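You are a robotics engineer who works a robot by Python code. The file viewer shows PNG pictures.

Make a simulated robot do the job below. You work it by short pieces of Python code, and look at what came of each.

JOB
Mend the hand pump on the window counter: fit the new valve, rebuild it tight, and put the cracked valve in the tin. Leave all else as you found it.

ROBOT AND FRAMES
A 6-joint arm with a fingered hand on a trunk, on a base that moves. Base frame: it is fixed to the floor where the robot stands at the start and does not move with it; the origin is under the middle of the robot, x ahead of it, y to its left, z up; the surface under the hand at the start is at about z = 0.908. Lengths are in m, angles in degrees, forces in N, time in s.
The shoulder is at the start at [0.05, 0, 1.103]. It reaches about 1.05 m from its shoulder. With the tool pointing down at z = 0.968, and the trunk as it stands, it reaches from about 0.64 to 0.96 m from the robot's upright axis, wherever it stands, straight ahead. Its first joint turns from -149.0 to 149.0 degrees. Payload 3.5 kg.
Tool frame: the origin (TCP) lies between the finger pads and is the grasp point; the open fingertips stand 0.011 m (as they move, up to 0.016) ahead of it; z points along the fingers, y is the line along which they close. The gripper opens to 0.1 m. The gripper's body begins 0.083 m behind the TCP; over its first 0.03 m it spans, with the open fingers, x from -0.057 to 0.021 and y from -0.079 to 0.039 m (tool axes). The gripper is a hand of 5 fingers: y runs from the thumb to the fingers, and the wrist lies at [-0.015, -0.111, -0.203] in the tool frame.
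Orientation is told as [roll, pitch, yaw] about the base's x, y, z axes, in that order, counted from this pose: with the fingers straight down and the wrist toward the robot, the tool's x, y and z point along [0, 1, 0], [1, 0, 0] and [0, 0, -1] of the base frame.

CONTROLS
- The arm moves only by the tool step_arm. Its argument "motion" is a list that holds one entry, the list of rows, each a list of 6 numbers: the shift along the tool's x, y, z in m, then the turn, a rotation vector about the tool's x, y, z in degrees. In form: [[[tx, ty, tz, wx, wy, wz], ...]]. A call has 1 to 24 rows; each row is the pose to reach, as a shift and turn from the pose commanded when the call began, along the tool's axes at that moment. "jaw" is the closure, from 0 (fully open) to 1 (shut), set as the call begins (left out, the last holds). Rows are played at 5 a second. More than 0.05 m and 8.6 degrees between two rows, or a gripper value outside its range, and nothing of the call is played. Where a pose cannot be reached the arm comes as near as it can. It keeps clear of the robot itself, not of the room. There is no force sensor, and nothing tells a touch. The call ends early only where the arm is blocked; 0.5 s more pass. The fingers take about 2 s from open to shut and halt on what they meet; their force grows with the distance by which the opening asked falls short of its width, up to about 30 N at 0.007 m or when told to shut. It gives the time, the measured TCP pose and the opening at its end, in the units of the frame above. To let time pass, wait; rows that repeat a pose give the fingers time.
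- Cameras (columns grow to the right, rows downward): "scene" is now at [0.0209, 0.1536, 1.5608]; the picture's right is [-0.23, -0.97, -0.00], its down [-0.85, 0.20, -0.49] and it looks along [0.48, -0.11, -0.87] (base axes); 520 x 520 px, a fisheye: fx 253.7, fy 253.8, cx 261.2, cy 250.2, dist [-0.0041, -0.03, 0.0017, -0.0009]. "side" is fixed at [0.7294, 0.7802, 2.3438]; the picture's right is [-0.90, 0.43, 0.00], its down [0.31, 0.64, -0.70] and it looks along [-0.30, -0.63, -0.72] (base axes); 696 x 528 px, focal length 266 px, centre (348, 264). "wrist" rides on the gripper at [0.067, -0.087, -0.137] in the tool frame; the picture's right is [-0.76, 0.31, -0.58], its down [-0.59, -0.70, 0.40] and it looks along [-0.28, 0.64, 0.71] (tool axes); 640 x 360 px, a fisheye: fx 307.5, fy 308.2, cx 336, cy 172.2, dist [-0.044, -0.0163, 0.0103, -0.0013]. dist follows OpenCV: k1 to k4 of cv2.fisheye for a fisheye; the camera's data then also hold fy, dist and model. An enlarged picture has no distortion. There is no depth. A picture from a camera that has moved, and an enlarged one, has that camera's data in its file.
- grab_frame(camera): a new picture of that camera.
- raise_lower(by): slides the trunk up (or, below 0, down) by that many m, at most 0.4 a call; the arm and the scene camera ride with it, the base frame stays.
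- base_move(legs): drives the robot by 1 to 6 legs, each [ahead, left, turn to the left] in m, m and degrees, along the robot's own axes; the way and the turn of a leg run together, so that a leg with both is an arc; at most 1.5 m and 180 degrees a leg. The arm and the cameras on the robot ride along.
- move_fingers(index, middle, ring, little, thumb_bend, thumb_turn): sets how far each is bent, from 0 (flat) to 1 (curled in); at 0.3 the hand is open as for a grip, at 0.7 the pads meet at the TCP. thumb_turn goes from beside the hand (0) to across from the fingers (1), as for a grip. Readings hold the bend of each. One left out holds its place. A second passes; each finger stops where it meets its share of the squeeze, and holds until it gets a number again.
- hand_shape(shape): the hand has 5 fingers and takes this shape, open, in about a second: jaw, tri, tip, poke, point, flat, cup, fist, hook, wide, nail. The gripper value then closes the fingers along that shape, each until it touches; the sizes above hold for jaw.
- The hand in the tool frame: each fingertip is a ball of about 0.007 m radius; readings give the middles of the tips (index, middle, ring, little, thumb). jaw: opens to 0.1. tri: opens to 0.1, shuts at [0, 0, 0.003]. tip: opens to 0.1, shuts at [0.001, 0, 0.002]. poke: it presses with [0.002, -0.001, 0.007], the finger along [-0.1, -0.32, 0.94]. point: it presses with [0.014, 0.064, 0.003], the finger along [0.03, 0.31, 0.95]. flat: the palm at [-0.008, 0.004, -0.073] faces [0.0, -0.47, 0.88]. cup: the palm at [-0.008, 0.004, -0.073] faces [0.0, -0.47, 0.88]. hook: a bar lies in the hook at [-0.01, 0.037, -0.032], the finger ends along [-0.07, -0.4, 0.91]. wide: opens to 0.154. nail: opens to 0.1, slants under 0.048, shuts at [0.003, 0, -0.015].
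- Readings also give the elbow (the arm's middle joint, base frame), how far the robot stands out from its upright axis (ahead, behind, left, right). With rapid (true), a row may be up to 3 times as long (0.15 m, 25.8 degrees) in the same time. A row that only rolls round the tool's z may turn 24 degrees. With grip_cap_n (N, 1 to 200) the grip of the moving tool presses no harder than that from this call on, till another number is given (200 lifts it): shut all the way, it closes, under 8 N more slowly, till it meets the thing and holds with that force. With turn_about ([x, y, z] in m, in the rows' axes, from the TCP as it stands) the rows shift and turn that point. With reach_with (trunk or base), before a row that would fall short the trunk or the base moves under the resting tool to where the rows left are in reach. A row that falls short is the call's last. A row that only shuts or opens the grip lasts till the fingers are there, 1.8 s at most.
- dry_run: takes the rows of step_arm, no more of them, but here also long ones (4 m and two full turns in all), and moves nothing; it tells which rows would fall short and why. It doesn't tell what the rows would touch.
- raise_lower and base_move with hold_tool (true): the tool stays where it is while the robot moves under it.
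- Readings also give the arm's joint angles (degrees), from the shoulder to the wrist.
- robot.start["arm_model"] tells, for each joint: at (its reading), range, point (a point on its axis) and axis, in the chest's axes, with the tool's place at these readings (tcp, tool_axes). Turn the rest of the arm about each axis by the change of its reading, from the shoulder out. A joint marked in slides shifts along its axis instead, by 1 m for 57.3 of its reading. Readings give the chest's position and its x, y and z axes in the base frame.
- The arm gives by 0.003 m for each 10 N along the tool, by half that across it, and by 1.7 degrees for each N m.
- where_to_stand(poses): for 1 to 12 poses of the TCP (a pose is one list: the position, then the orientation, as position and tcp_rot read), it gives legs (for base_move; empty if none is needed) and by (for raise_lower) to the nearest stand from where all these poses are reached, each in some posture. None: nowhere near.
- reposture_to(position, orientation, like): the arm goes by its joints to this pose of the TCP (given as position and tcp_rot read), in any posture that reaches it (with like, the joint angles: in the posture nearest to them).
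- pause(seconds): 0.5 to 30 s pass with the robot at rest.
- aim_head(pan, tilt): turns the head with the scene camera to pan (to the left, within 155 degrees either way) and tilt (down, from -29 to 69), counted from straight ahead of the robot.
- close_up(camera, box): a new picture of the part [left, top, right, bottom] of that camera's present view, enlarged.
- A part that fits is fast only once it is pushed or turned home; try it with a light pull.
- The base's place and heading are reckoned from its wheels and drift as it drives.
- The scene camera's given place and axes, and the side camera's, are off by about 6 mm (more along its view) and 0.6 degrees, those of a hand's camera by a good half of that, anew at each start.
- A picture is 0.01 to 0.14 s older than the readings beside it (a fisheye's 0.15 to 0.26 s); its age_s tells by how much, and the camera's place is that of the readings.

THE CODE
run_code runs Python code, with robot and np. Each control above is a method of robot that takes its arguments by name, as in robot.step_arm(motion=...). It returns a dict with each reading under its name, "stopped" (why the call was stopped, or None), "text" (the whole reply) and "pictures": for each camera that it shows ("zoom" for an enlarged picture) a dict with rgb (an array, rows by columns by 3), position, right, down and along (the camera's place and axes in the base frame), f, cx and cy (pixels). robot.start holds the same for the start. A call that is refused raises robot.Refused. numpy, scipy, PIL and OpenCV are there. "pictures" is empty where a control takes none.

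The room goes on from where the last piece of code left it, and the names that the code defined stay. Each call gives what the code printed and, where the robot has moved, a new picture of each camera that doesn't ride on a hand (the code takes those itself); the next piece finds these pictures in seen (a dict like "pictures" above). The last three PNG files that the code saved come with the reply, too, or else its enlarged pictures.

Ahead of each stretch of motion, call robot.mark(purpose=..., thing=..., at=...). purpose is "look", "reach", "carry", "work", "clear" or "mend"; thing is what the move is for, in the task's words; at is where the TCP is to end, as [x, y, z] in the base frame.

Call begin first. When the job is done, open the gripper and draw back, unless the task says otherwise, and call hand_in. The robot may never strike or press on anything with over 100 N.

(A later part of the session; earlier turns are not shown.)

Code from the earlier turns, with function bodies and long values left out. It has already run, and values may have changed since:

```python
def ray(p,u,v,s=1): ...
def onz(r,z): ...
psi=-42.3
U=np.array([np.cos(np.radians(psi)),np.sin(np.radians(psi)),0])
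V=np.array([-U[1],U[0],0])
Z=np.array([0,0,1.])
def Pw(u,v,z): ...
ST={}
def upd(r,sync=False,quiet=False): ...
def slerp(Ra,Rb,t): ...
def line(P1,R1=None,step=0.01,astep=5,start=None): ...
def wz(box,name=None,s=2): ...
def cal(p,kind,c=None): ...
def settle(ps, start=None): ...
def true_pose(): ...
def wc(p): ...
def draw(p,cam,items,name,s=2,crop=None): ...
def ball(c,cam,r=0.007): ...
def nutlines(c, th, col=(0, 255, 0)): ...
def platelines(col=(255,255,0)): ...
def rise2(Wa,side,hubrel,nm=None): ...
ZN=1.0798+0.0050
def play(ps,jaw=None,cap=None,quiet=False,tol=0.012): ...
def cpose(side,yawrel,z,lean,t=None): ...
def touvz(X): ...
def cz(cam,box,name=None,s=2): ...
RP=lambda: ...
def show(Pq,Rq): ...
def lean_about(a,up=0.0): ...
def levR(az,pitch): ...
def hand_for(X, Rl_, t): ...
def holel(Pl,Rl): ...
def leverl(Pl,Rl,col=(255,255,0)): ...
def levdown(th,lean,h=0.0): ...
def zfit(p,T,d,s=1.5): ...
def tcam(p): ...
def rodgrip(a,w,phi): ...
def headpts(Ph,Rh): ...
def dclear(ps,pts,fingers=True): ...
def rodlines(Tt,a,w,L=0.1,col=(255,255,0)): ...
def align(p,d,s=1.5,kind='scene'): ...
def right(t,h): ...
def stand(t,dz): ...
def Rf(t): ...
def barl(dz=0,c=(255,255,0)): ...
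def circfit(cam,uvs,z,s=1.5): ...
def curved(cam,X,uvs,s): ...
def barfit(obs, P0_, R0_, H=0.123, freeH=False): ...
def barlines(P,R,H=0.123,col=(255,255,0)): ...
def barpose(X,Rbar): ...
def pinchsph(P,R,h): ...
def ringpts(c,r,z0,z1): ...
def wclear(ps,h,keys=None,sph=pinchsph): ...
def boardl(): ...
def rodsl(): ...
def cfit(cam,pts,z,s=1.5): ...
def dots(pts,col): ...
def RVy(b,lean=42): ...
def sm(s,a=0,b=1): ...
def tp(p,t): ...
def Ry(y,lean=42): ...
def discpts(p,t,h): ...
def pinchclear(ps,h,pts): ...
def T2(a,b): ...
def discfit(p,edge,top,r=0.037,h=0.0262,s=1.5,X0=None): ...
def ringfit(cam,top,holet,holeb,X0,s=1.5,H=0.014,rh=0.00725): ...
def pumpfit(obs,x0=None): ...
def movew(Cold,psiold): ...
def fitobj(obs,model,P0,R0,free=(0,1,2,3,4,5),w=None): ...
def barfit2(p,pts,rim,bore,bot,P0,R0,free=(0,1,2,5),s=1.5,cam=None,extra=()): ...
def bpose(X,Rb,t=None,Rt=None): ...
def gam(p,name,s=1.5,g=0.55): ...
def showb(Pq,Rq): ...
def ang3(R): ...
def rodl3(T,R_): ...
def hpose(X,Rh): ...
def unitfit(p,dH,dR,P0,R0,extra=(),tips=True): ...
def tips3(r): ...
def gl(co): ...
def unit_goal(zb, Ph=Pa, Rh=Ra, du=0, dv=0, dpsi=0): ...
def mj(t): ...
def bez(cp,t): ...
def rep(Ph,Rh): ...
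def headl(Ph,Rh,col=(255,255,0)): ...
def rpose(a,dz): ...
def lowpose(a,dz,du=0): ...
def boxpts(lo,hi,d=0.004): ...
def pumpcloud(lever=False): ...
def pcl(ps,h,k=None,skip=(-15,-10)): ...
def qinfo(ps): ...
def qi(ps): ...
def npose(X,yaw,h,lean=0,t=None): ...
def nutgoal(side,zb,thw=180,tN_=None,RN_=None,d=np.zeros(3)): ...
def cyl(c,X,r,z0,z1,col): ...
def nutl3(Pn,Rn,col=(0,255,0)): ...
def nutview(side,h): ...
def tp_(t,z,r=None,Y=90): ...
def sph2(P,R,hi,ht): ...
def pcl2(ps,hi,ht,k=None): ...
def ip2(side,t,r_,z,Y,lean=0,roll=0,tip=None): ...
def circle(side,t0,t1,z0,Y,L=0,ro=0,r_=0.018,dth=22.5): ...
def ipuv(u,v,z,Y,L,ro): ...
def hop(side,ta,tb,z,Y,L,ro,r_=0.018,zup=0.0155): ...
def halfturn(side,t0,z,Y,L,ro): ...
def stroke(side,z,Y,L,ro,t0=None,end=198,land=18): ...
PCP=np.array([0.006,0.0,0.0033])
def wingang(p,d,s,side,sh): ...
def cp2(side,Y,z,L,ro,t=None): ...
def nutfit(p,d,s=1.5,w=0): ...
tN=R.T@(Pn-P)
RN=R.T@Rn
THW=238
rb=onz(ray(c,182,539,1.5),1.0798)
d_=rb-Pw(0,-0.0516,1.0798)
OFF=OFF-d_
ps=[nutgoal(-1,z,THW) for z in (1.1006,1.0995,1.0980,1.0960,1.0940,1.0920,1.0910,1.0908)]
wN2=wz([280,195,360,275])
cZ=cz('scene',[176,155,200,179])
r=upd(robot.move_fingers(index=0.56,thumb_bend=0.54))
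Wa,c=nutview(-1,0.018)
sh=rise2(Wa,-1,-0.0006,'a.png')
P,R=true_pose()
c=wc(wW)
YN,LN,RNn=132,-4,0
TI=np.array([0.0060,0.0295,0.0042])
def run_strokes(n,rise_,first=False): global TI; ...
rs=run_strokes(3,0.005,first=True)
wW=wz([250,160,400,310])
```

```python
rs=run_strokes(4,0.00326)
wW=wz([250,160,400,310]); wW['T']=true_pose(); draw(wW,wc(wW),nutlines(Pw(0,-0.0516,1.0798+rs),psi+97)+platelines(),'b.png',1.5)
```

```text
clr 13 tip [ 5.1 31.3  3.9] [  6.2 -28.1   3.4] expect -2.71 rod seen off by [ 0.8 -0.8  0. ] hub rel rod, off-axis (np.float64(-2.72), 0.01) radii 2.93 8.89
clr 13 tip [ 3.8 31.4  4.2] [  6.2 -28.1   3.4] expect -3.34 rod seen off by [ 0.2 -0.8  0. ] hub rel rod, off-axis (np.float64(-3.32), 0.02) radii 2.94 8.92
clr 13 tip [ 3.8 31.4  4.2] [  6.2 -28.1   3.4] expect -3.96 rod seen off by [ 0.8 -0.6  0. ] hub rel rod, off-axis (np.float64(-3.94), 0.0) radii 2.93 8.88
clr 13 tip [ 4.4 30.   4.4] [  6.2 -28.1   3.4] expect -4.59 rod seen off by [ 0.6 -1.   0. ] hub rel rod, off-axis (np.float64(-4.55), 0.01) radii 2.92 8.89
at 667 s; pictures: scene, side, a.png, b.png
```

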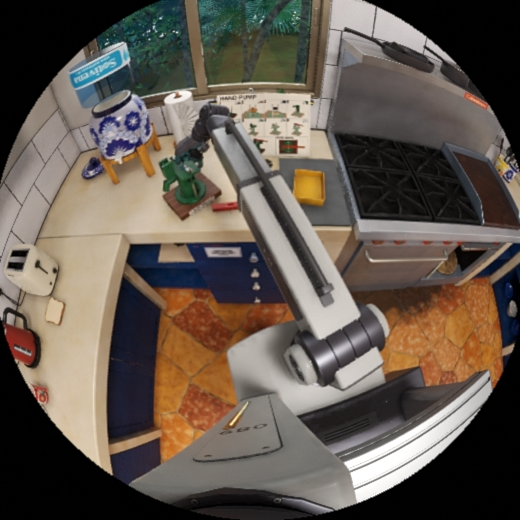

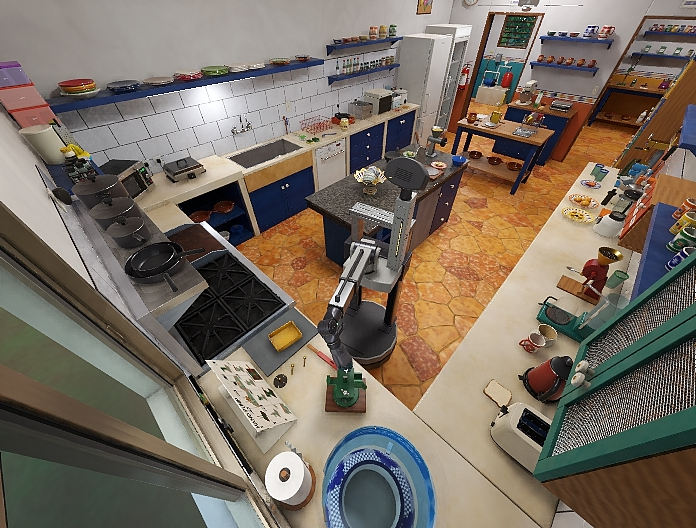

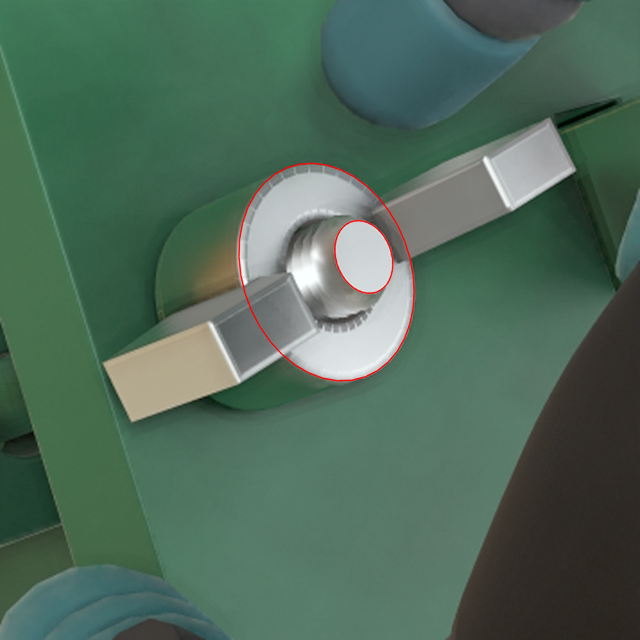

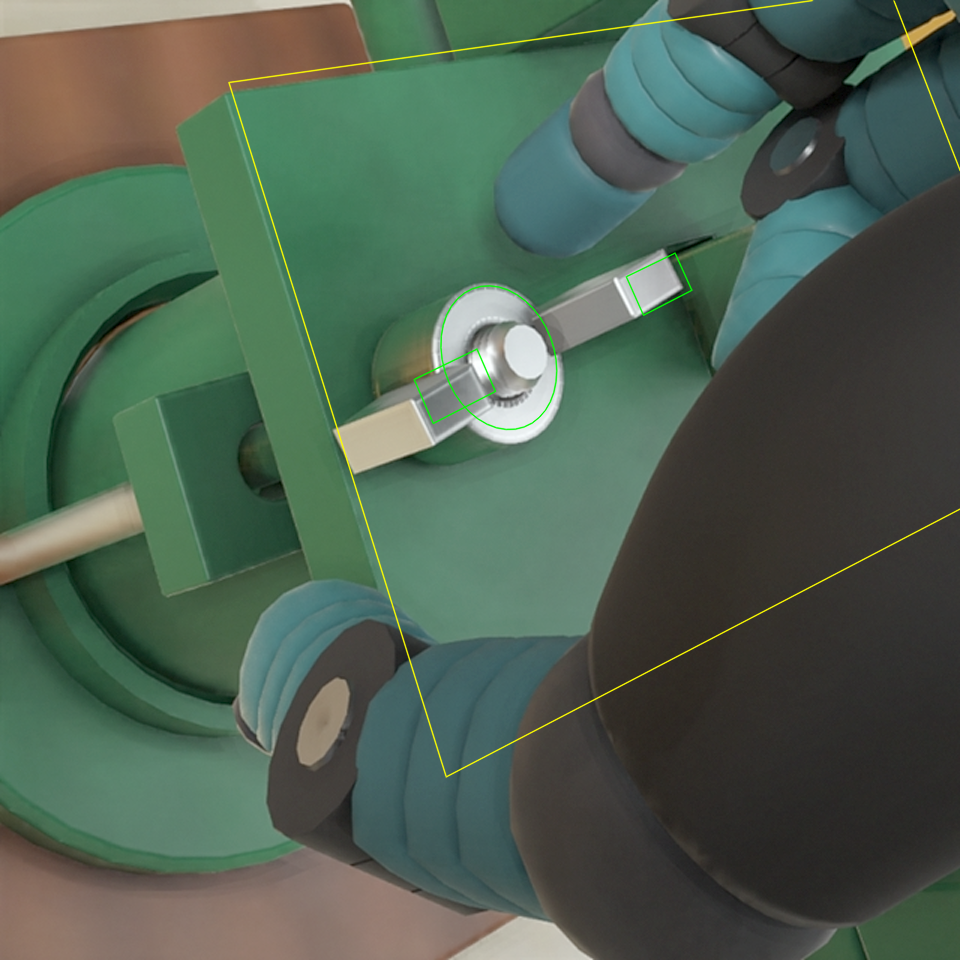

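```python
OFF=OFF-(U*0.0005-V*0.0007)
z=1.0983+0.0008
ps=circle(-1,YN+12,YN-196,z,YN,LN,RNn,dth=26); ps+=[ip2(-1,YN-196,0.018,z+0.001,YN,LN,RNn)]
gC=cpose(-1,143,1.0895,-5,t=PCP); gCu=cpose(-1,143,1.113,-5,t=PCP)
h_=hop(-1,YN-196,YN,z,YN,LN,RNn)[:2]
ps+=h_+[(h_[1][0]*0.5+gCu[0]*0.5+Z*0.002,slerp(h_[1][1],gCu[1],0.5)),(h_[1][0]*0.1+gCu[0]*0.9,gCu[1])]+settle(line(*gC,step=0.008,start=gCu),gCu)
print(len(ps),qi(ps),pcl2(ps,0.031,0.028))
for Y in (143,130,115,100,85,70,55,40,25,10): print(Y,[(L,pcl2([cpose(-1,Y,1.0895,L,t=PCP)],0.016,0.014)[0]) for L in(-10,-5,0,5)],qi([cpose(-1,Y,1.09,-5,t=PCP)]))
```

```text
18 ok q4 11 j6 -82 j7 -71..-61 (1, 15, 2)
143 [(-10, 6), (-5, 3), (0, 0), (5, -3)] ok q4 11 j6 -80 j7 -71..-71
130 [(-10, 7), (-5, 5), (0, 3), (5, 2)] ok q4 10 j6 -73 j7 -59..-59
115 [(-10, 11), (-5, 11), (0, 11), (5, 10)] ok q4 8 j6 -66 j7 -43..-43
100 [(-10, 12), (-5, 11), (0, 11), (5, 10)] ok q4 8 j6 -62 j7 -25..-25
85 [(-10, 10), (-5, 10), (0, 10), (5, 11)] ok q4 7 j6 -61 j7 -5..-5
70 [(-10, 10), (-5, 11), (0, 12), (5, 13)] ok q4 7 j6 -63 j7 14..14
55 [(-10, 11), (-5, 13), (0, 16), (5, 19)] ok q4 8 j6 -68 j7 32..32
40 [(-10, 15), (-5, 19), (0, 22), (5, 25)] ok q4 9 j6 -76 j7 48..48
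25 [(-10, 21), (-5, 25), (0, 29), (5, 32)] ok q4 10 j6 -85 j7 62..62
10 [(-10, 20), (-5, 24), (0, 29), (5, 32)] ok q4 12 j6 -94 j7 75..75
at 667 s; pictures: none, as the robot has not moved
```

```python
for Y in (140,136,132,128,124):
    print(Y,[(L,ro,pcl2([cp2(-1,Y,1.0895,L,ro)],0.031,0.028)) for L,ro in((-10,0),(-5,0),(-10,-6),(-5,-6),(-5,-10))])
```

```text
140 [(-10, 0, (1, 0, 2)), (-5, 0, (0, 0, 2)), (-10, -6, (5, 0, 2)), (-5, -6, (4, 0, 2)), (-5, -10, (7, 0, 2))]
136 [(-10, 0, (0, 0, 2)), (-5, 0, (0, 0, 2)), (-10, -6, (4, 0, 2)), (-5, -6, (4, 0, 2)), (-5, -10, (7, 0, 2))]
132 [(-10, 0, (-1, 0, 2)), (-5, 0, (0, 0, 2)), (-10, -6, (3, 0, 2)), (-5, -6, (4, 0, 2)), (-5, -10, (7, 0, 2))]
128 [(-10, 0, (0, 0, 2)), (-5, 0, (2, 0, 2)), (-10, -6, (3, 0, 2)), (-5, -6, (5, 0, 2)), (-5, -10, (7, 0, 2))]
124 [(-10, 0, (1, 0, 2)), (-5, 0, (3, 0, 2)), (-10, -6, (4, 0, 2)), (-5, -6, (6, 0, 2)), (-5, -10, (8, 0, 2))]
at 667 s; pictures: none, as the robot has not moved
```

```python
n=9; ps=[]
for i in range(1,n+1):
    ps.append(ip2(-1,144+(-80-144)*i/n,0.018,z-0.0007*i/n,132-16*i/n,LN,0))
ps+=[ip2(-1,-80,0.018,z+0.001,116,LN,0)]
gC=cp2(-1,120,1.0898,-5,-3); gCu=cp2(-1,120,1.113,-5,-3)
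h_=hop(-1,-80,116,z,116,LN,0)[:2]
ps+=h_+[(h_[1][0]*0.5+gCu[0]*0.5+Z*0.002,slerp(h_[1][1],gCu[1],0.5)),(h_[1][0]*0.1+gCu[0]*0.9,gCu[1])]+settle(line(*gC,step=0.008,start=gCu),gCu)
print(len(ps),qi(ps),pcl2(ps,0.031,0.028))
robot.mark(purpose='work',thing='near wing nut',at=[float(v) for v in gC[0]])
r=play(ps); print(r['fingertips'][0],r['fingertips'][4],r['bend'])
Wa,c=nutview(-1,0.0133); sh=rise2(Wa,-1,-0.0052,'a.png')
wW=wz([260,170,390,300]); wW['T']=true_pose(); P,R=true_pose(); c=wc(wW)
draw(wW,c,nutlines(Pw(0,-0.0516,1.0799)+sh,psi+80)+platelines()+[(ball(P+R@t,c),(255,0,255)) for t in wW['tips'][[0,4]]],'b.png',1.5)
```

```text
19 ok q4 10 j6 -75 j7 -59..-45 (7, 15, 2)
t 671.2 stop None pos [0.5151 0.2917 1.094 ] rpy [-4.9, -3.0, 93.4] gap 0.0446 err mm [ 0.3  1.4 -0.4] deg [0.01 0.11 0.04] q [-13.1  97.5   0.    8.4  26.6 -66.8 -50.9] chest z 1.21
[0.004, 0.0317, 0.0033] [0.0062, -0.0281, 0.0034] [0.51, 0.92, 0.94, 0.97, 0.52, 0.97]
rod seen off by [-1.  -0.2  0. ] hub rel rod, off-axis (np.float64(-5.21), 0.0) radii 2.92 8.87
at 671 s; pictures: scene, side, a.png, b.png
```

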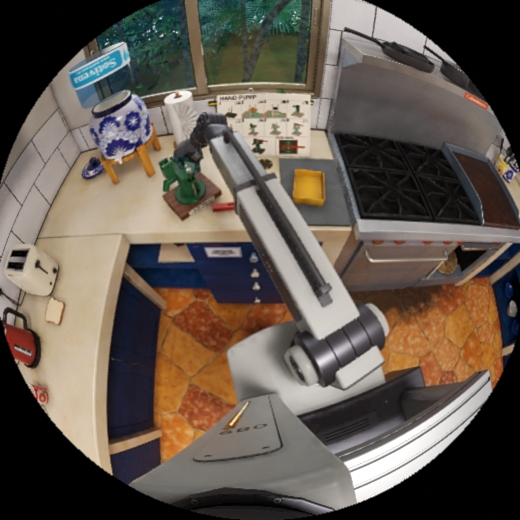

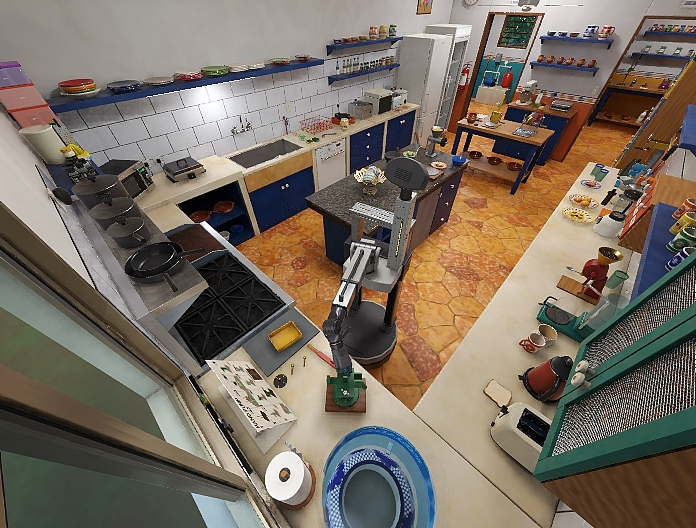

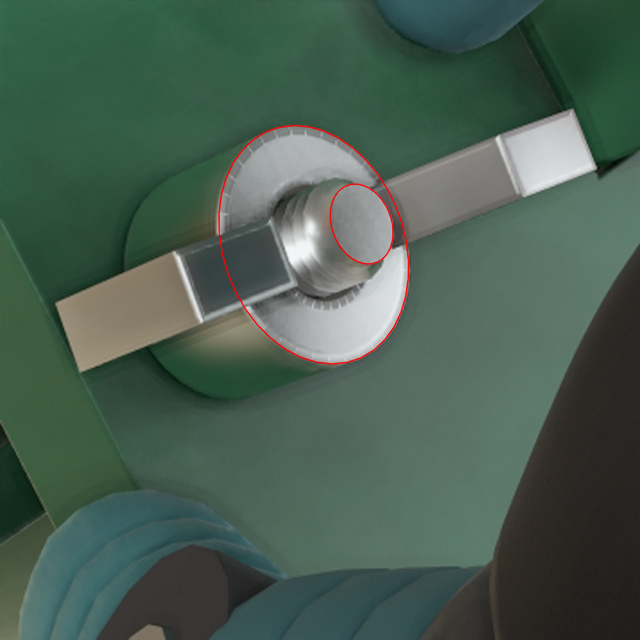

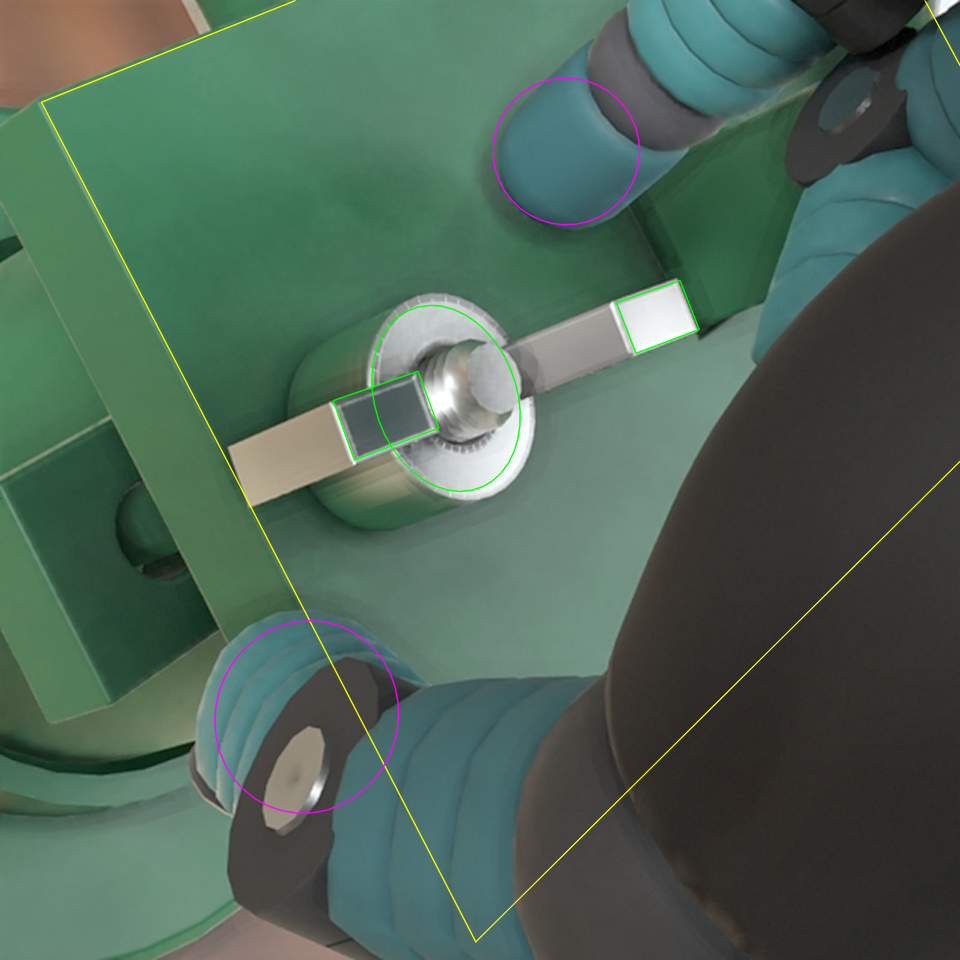

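```python
OFF=OFF-np.r_[sh[:2],0]*0.8
r=upd(robot.move_fingers(index=0.668,thumb_bend=0.68,thumb_turn=0.955)); print(r['fingertips'][0],r['fingertips'][4],r['bend'])
def wpic(nm,th):
    w=wz([260,170,390,300]); w['T']=true_pose(); P,R=true_pose(); c=wc(w)
    draw(w,c,nutlines(Pw(0,-0.0516,1.0798),psi+th)+platelines()+[(ball(P+R@t,c),(255,0,255)) for t in w['tips'][[0,4]]],nm,1.5); return w
w0=wpic('a.png',80)
O0=OFF.copy(); O1=O0+np.array([0.0015,-0.0012,0]); print(O0)
def npath(Ys):
    global OFF
    ps=[]
    for Y in Ys:
        OFF=O0+(O1-O0)*np.clip((120-Y)/70,0,1); ps.append(cp2(-1,Y,1.0893,-5*np.clip((Y-60)/60,0,1),-3*np.clip((Y-90)/30,0,1)))
    return ps
ps=npath((118,113,106,99,92,86,82,80.5,80,80))
robot.mark(purpose='work',thing='near wing nut',at=[float(v) for v in ps[-1][0]])
r=play(ps); print(r['fingertips'][0],r['fingertips'][4],r['bend'])
w1=wpic('b.png',50)
sB=cz('side',[322,356,382,416]); draw(sB,cal(sB,'side'),rodsl()+boardl(),'c.png',1.5)
```

```text
t 672.5 stop None pos [0.515  0.2913 1.0937] rpy [-4.9, -3.0, 93.4] gap 0.0135 err mm [ 0.2  1.  -0.7] deg [0.01 0.11 0.04] q [-13.1  97.5   0.    8.3  26.6 -66.8 -50.9] chest z 1.21
[0.0062, 0.0171, 0.0036] [0.0055, -0.0111, 0.0027] [0.61, 0.92, 0.94, 0.97, 0.65, 0.99]
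[ 0.001   0.0037 -0.0008]
t 674.6 stop None pos [0.5128 0.2881 1.0927] rpy [-1.8, 0.0, 53.4] gap 0.0136 err mm [ 0.6  0.6 -0.9] deg [-0.08 -0.11  0.3 ] q [-19.4  98.3   0.    7.1  -2.  -61.3   0.4] chest z 1.21
[0.0065, 0.0153, 0.0039] [0.0062, -0.0129, 0.0035] [0.63, 0.92, 0.94, 0.97, 0.65, 0.98]
at 675 s; pictures: scene, side, a.png, b.png, c.png
```

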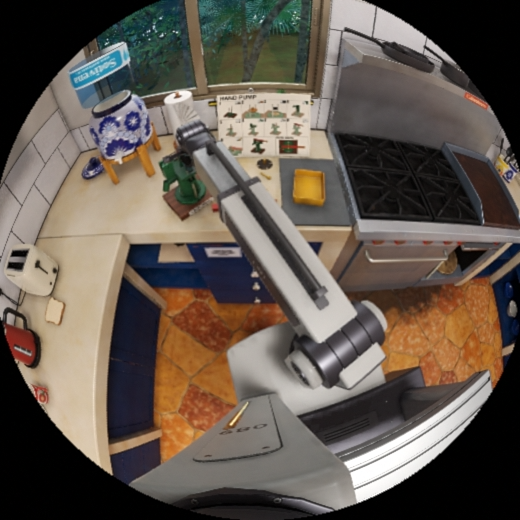

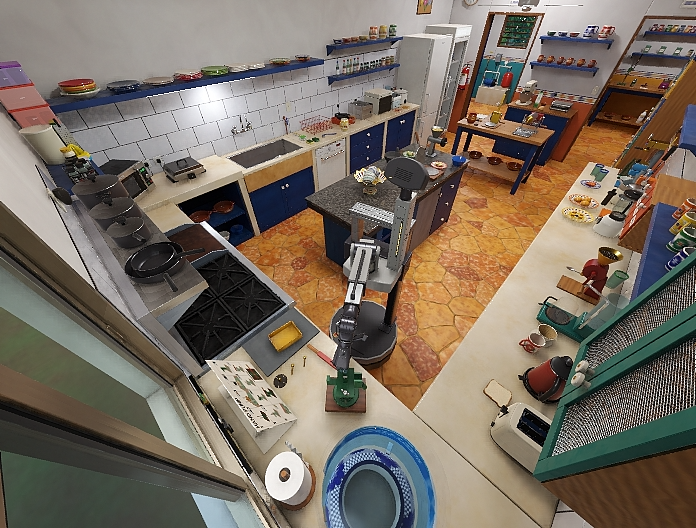

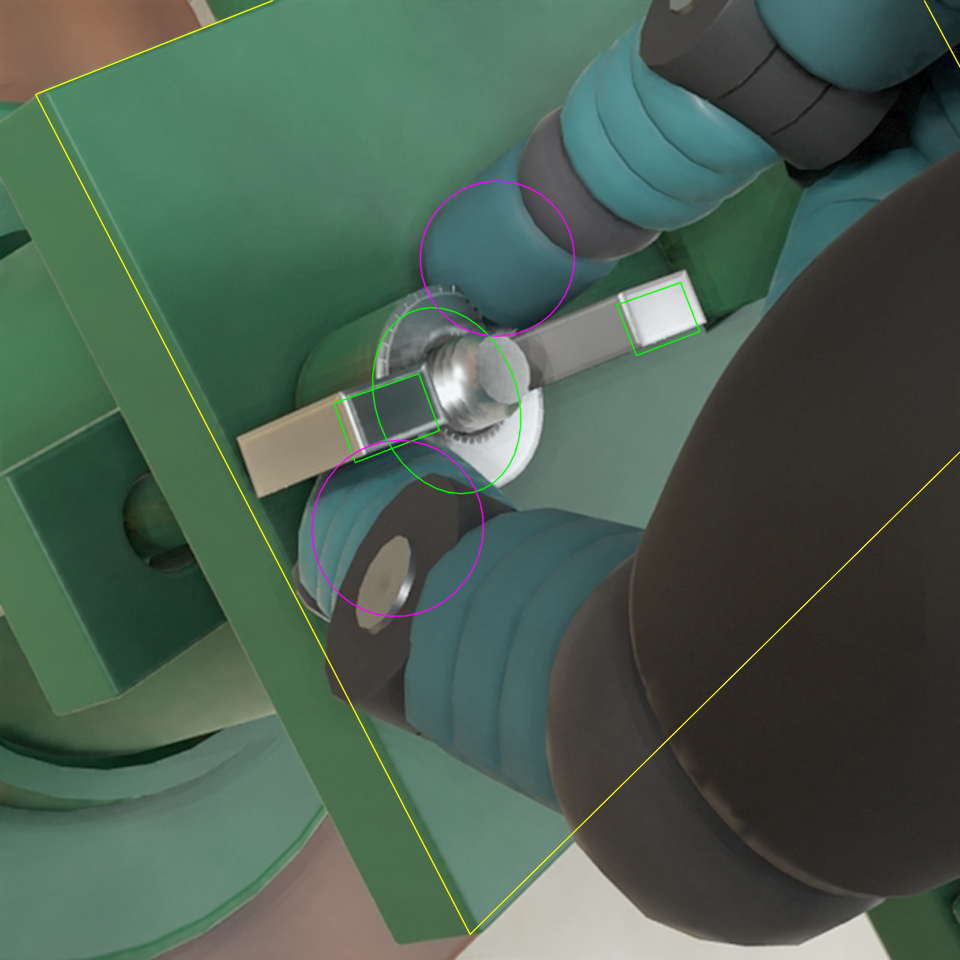

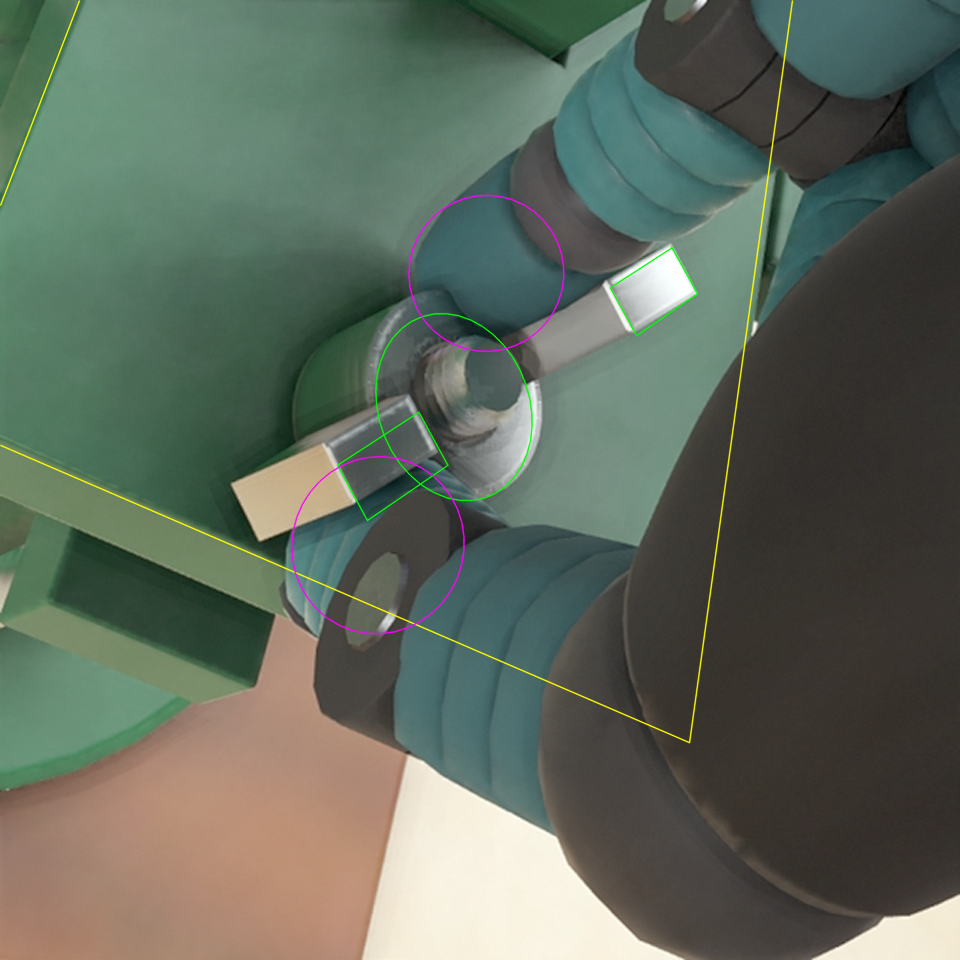

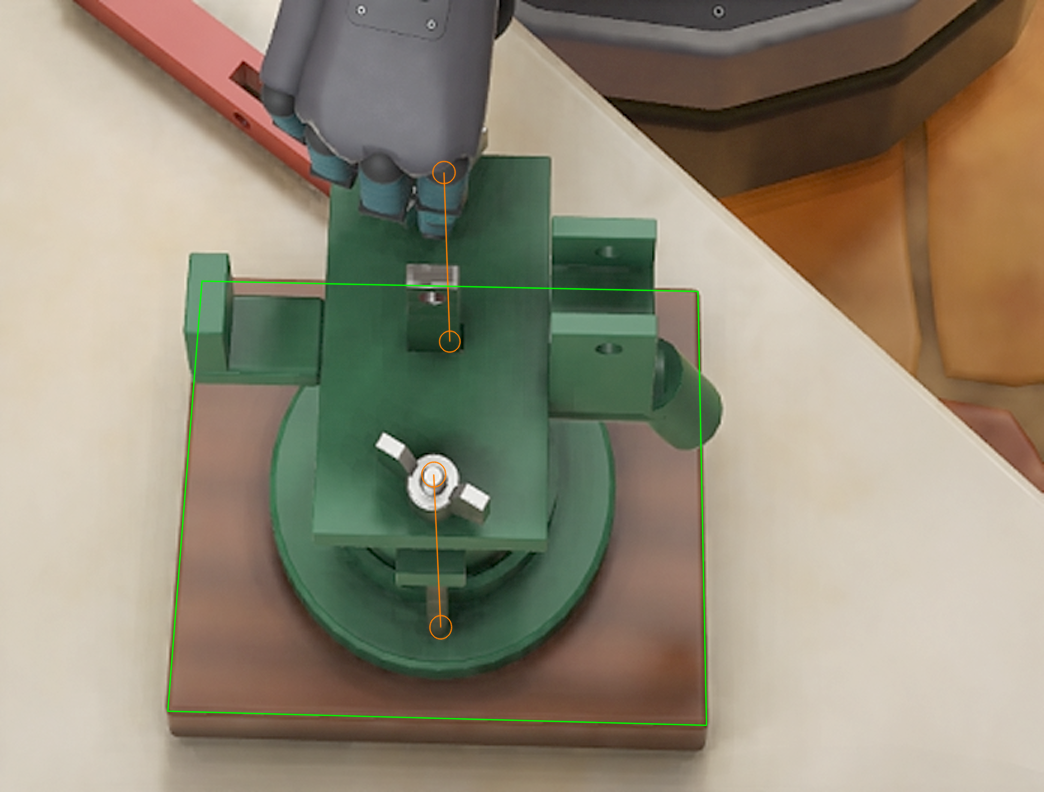

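```python
wingang(w1,{'aol':(672,246),'aor':(698,294),'ail':(605,283),'air':(631,333),'bor':(326,446),'bir':(410,395),'bol':(355,502),'blr':(231,484),'bll':(259,541)},1.5,-1,np.zeros(3))
ps=npath((78,73,67,61,55,50,46.5,45,45))
robot.mark(purpose='work',thing='near wing nut',at=[float(v) for v in ps[-1][0]])
r=play(ps); print(r['fingertips'][0],r['fingertips'][4],r['bend'])
w2_=wpic('b.png',13)
sB=cz('side',[322,356,382,416]); draw(sB,cal(sB,'side'),rodsl()+boardl(),'c.png',1.5)
```

```text
wing 47.8 shift [-0.7  0.5] rms 1.6
t 676.9 stop None pos [0.5092 0.2872 1.0934] rpy [0.3, 0.1, 18.6] gap 0.0124 err mm [ 0.5  1.3 -0. ] deg [0.25 0.19 0.5 ] q [-25.2  98.1   0.    7.7 -24.7 -70.4  44. ] chest z 1.21
[0.0066, 0.0153, 0.0038] [0.0049, -0.011, 0.004] [0.61, 0.92, 0.94, 0.97, 0.69, 0.99]
at 677 s; pictures: scene, side, b.png, c.png
```

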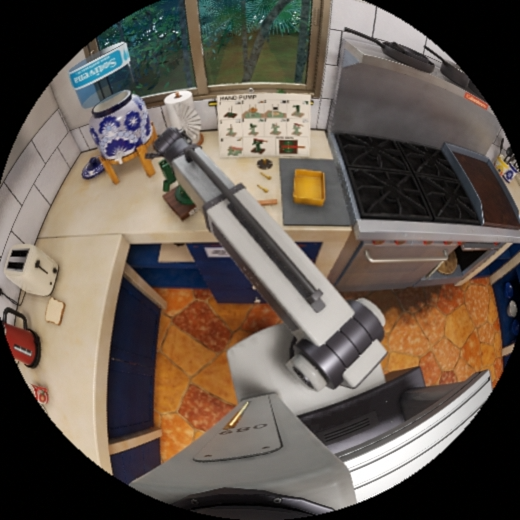

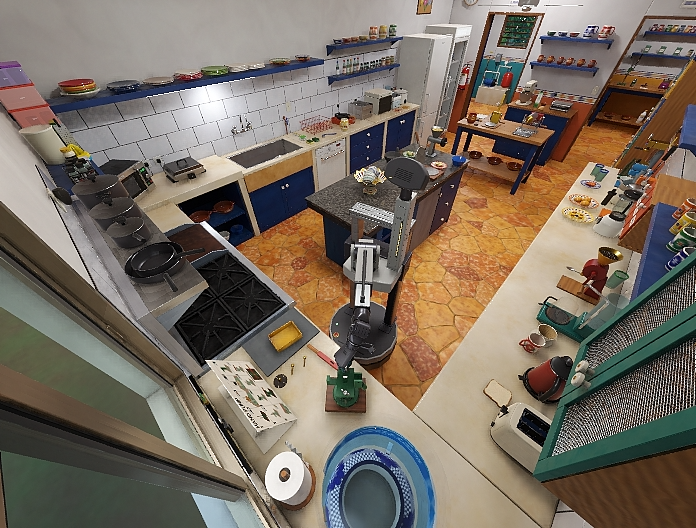

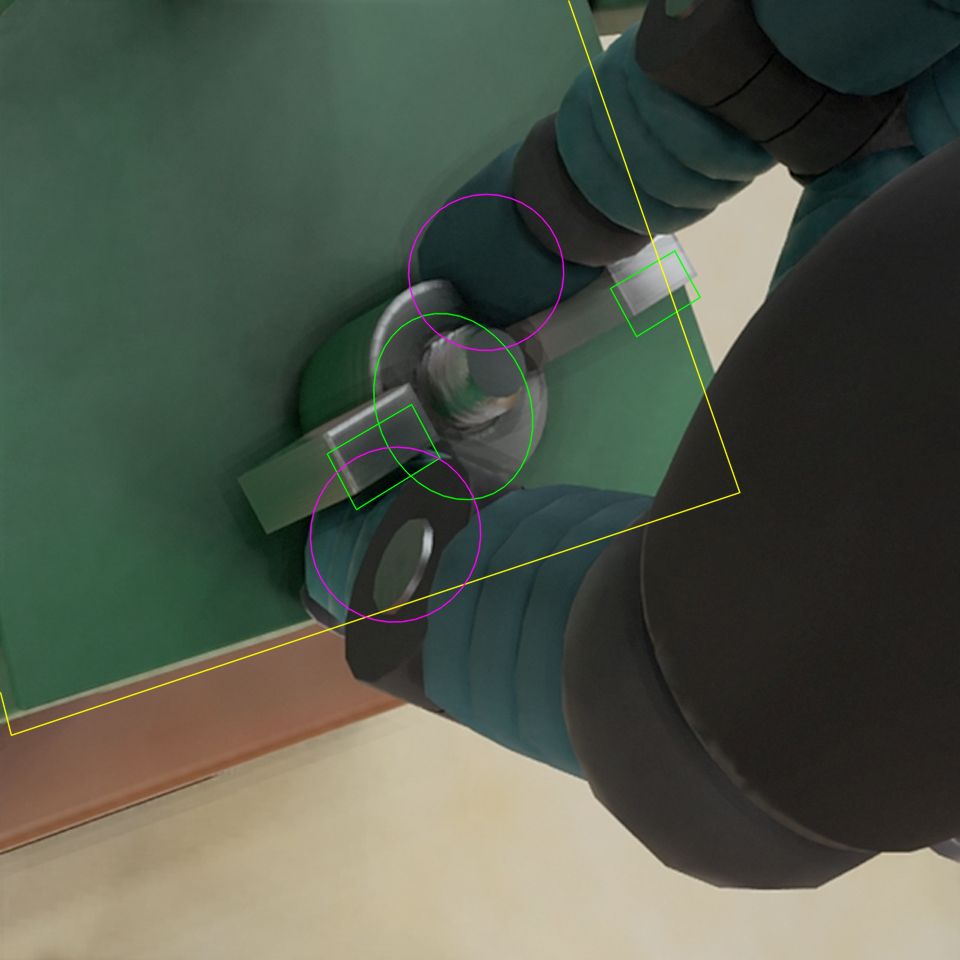

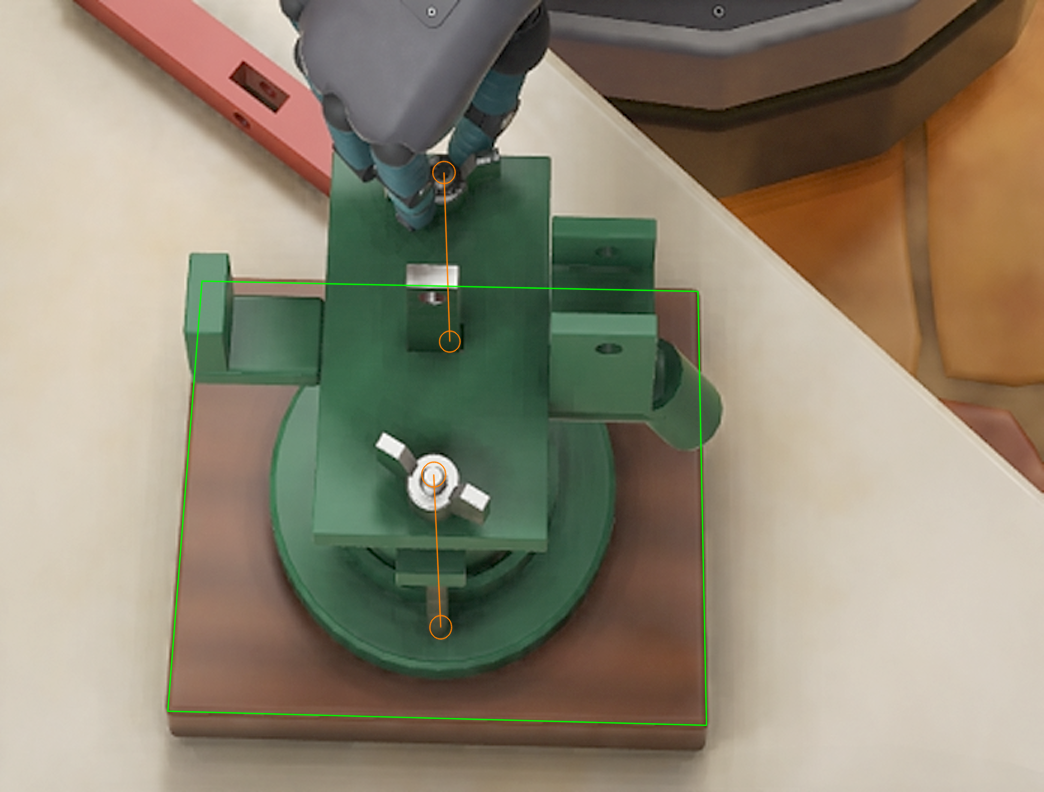

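```python
wingang(w2_,{'aor':(697,276),'ail':(604,266),'air':(631,315),'bor':(324,435),'bir':(411,384),'bol':(353,494),'blr':(238,478),'bll':(268,535)},1.5,-1,np.zeros(3))
ps=[cp2(-1,Y,1.0893,L,0) for Y,L in ((43,0),(38,0.5),(32,1),(26,2),(20,3),(16.5,3.5),(15,4),(15,4))]
print(qi(ps))
robot.mark(purpose='work',thing='near wing nut',at=[float(v) for v in ps[-1][0]])
r=play(ps); print(r['fingertips'][0],r['fingertips'][4],r['bend'])
w3_=wpic('b.png',-16)
sB=cz('side',[322,356,382,416]); draw(sB,cal(sB,'side'),rodsl()+boardl(),'c.png',1.5)
```

```text
wing 14.0 shift [0.4 1.6] rms 2.6
ok q4 10 j6 -84 j7 46..75
t 678.6 stop None pos [0.5061 0.2858 1.0928] rpy [4.1, 0.1, -11.6] gap 0.0131 err mm [ 0.6  0.3 -0.2] deg [0.12 0.08 0.3 ] q [-28.4  97.6   0.    9.4 -34.5 -83.9  75.7] chest z 1.21
[0.0073, 0.0147, 0.0036] [0.0073, -0.0124, 0.0032] [0.62, 0.92, 0.94, 0.97, 0.66, 0.98]
at 679 s; pictures: scene, side, b.png, c.png
```

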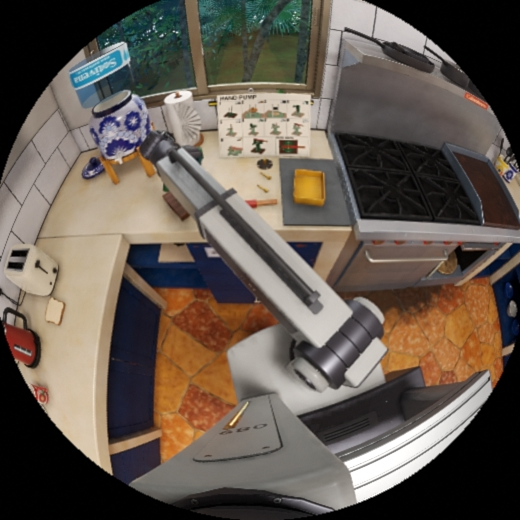

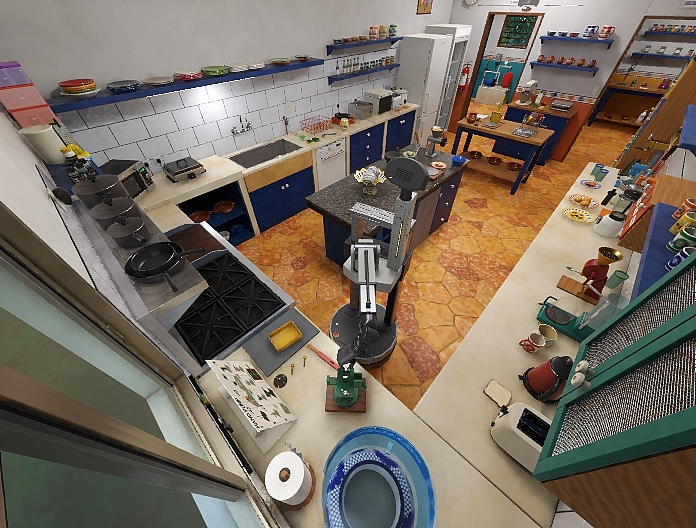

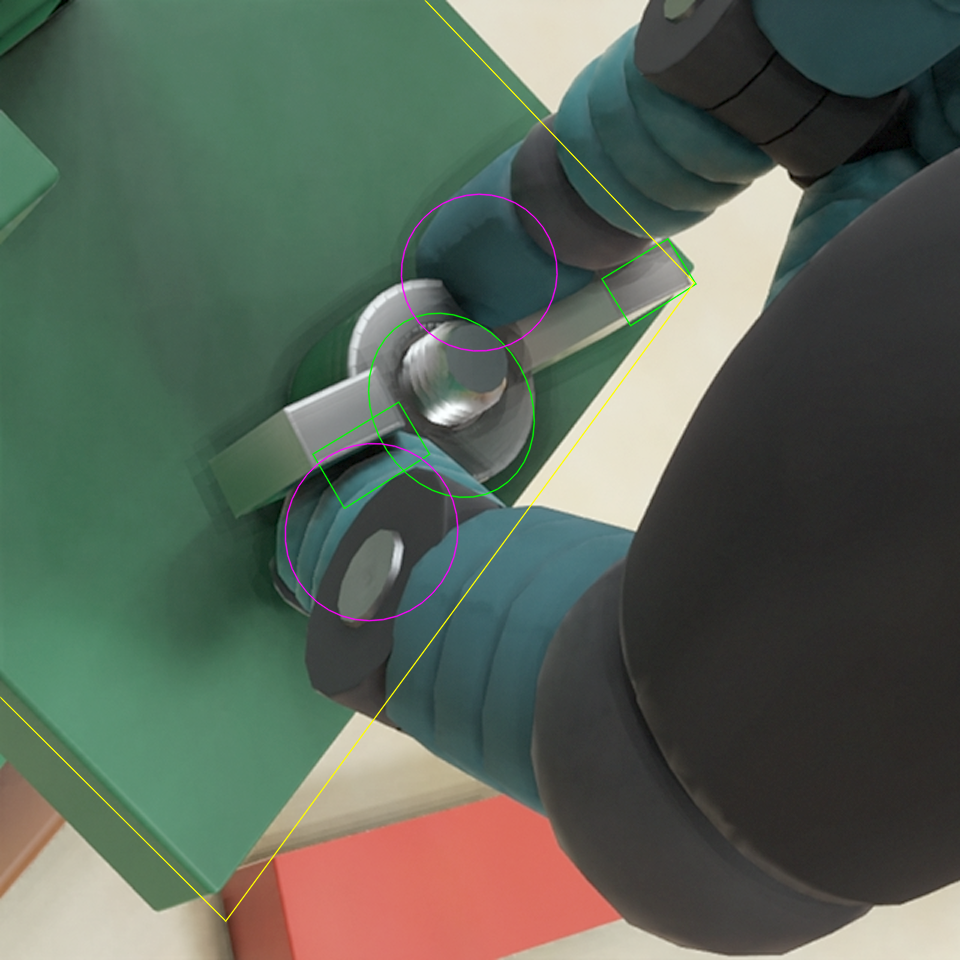

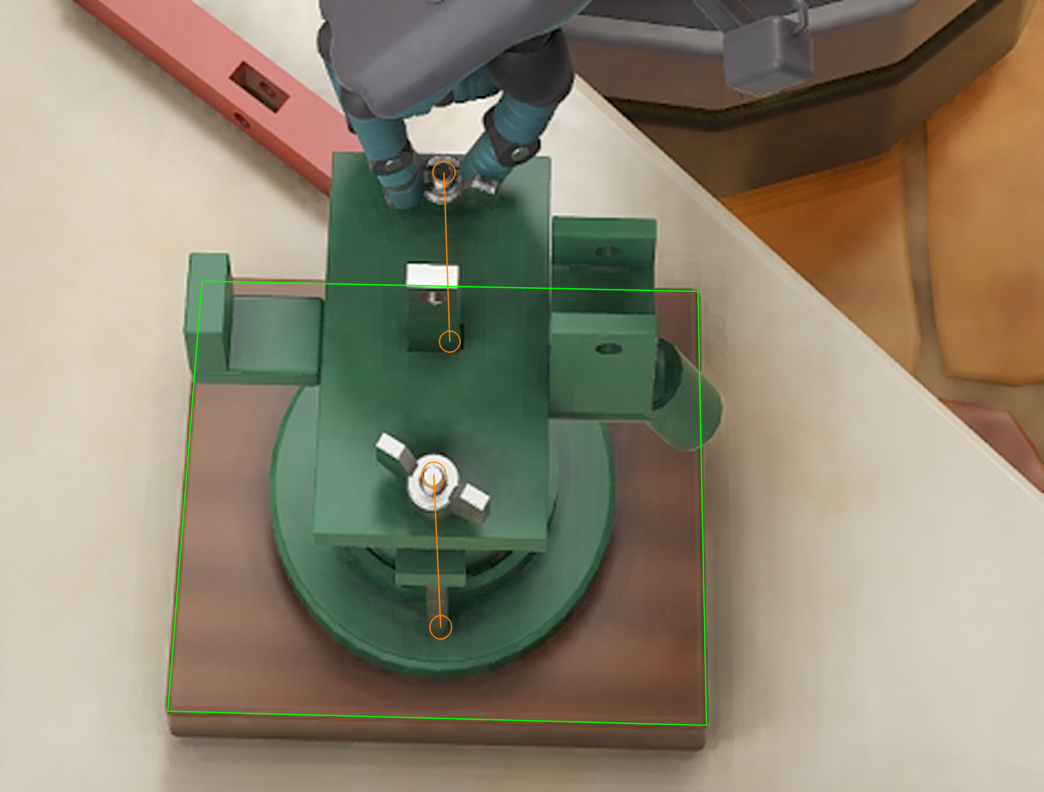

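```python
wingang(w3_,{'aor':(692,283),'air':(627,319),'bor':(286,409),'bir':(372,370),'bol':(313,464),'blr':(209,461),'bll':(236,518)},1.5,-1,np.zeros(3))
Wa,c=nutview(-1,0.0133); sh=rise2(Wa,-1,-0.0055,'a.png')
for Y in (5,-5,-15,-25,-35): print(Y,[(L,pcl2([cpose(-1,Y,1.0895,L,t=PCP)],0.015,0.013)[0],qi([cpose(-1,Y,1.09,L,t=PCP)])) for L in(4,12,20)])
cZ=cz('scene',[160,140,205,185]); gam(cZ,'b.png',2,g=0.7)
```

```text
wing 158.8 shift [0.3 1.9] rms 2.8
rod seen off by [0.6 2.  0. ] hub rel rod, off-axis (np.float64(-5.6), 0.01) radii 2.95 8.95
5 [(4, 29, 'ok q4 10 j6 -90 j7 84..84'), (12, 32, 'ok q4 9 j6 -83 j7 89..89'), (20, 35, 'ok q4 7 j6 -76 j7 94..94')]
-5 [(4, 24, 'ok q4 12 j6 -96 j7 93..93'), (12, 28, 'ok q4 10 j6 -89 j7 98..98'), (20, 31, 'ok q4 8 j6 -83 j7 103..103')]
-15 [(4, 18, 'ok q4 13 j6 -102 j7 101..101'), (12, 24, 'ok q4 11 j6 -96 j7 106..106'), (20, 26, 'ok q4 10 j6 -90 j7 112..112')]
-25 [(4, 13, 'ok q4 14 j6 -108 j7 109..109'), (12, 19, 'ok q4 12 j6 -102 j7 114..114'), (20, 22, 'ok q4 11 j6 -97 j7 120..120')]
-35 [(4, 9, 'ok q4 15 j6 -113 j7 118..118'), (12, 13, 'ok q4 14 j6 -108 j7 123..123'), (20, 18, 'ok q4 12 j6 -103 j7 128..128')]
at 679 s; pictures: a.png, b.png
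```

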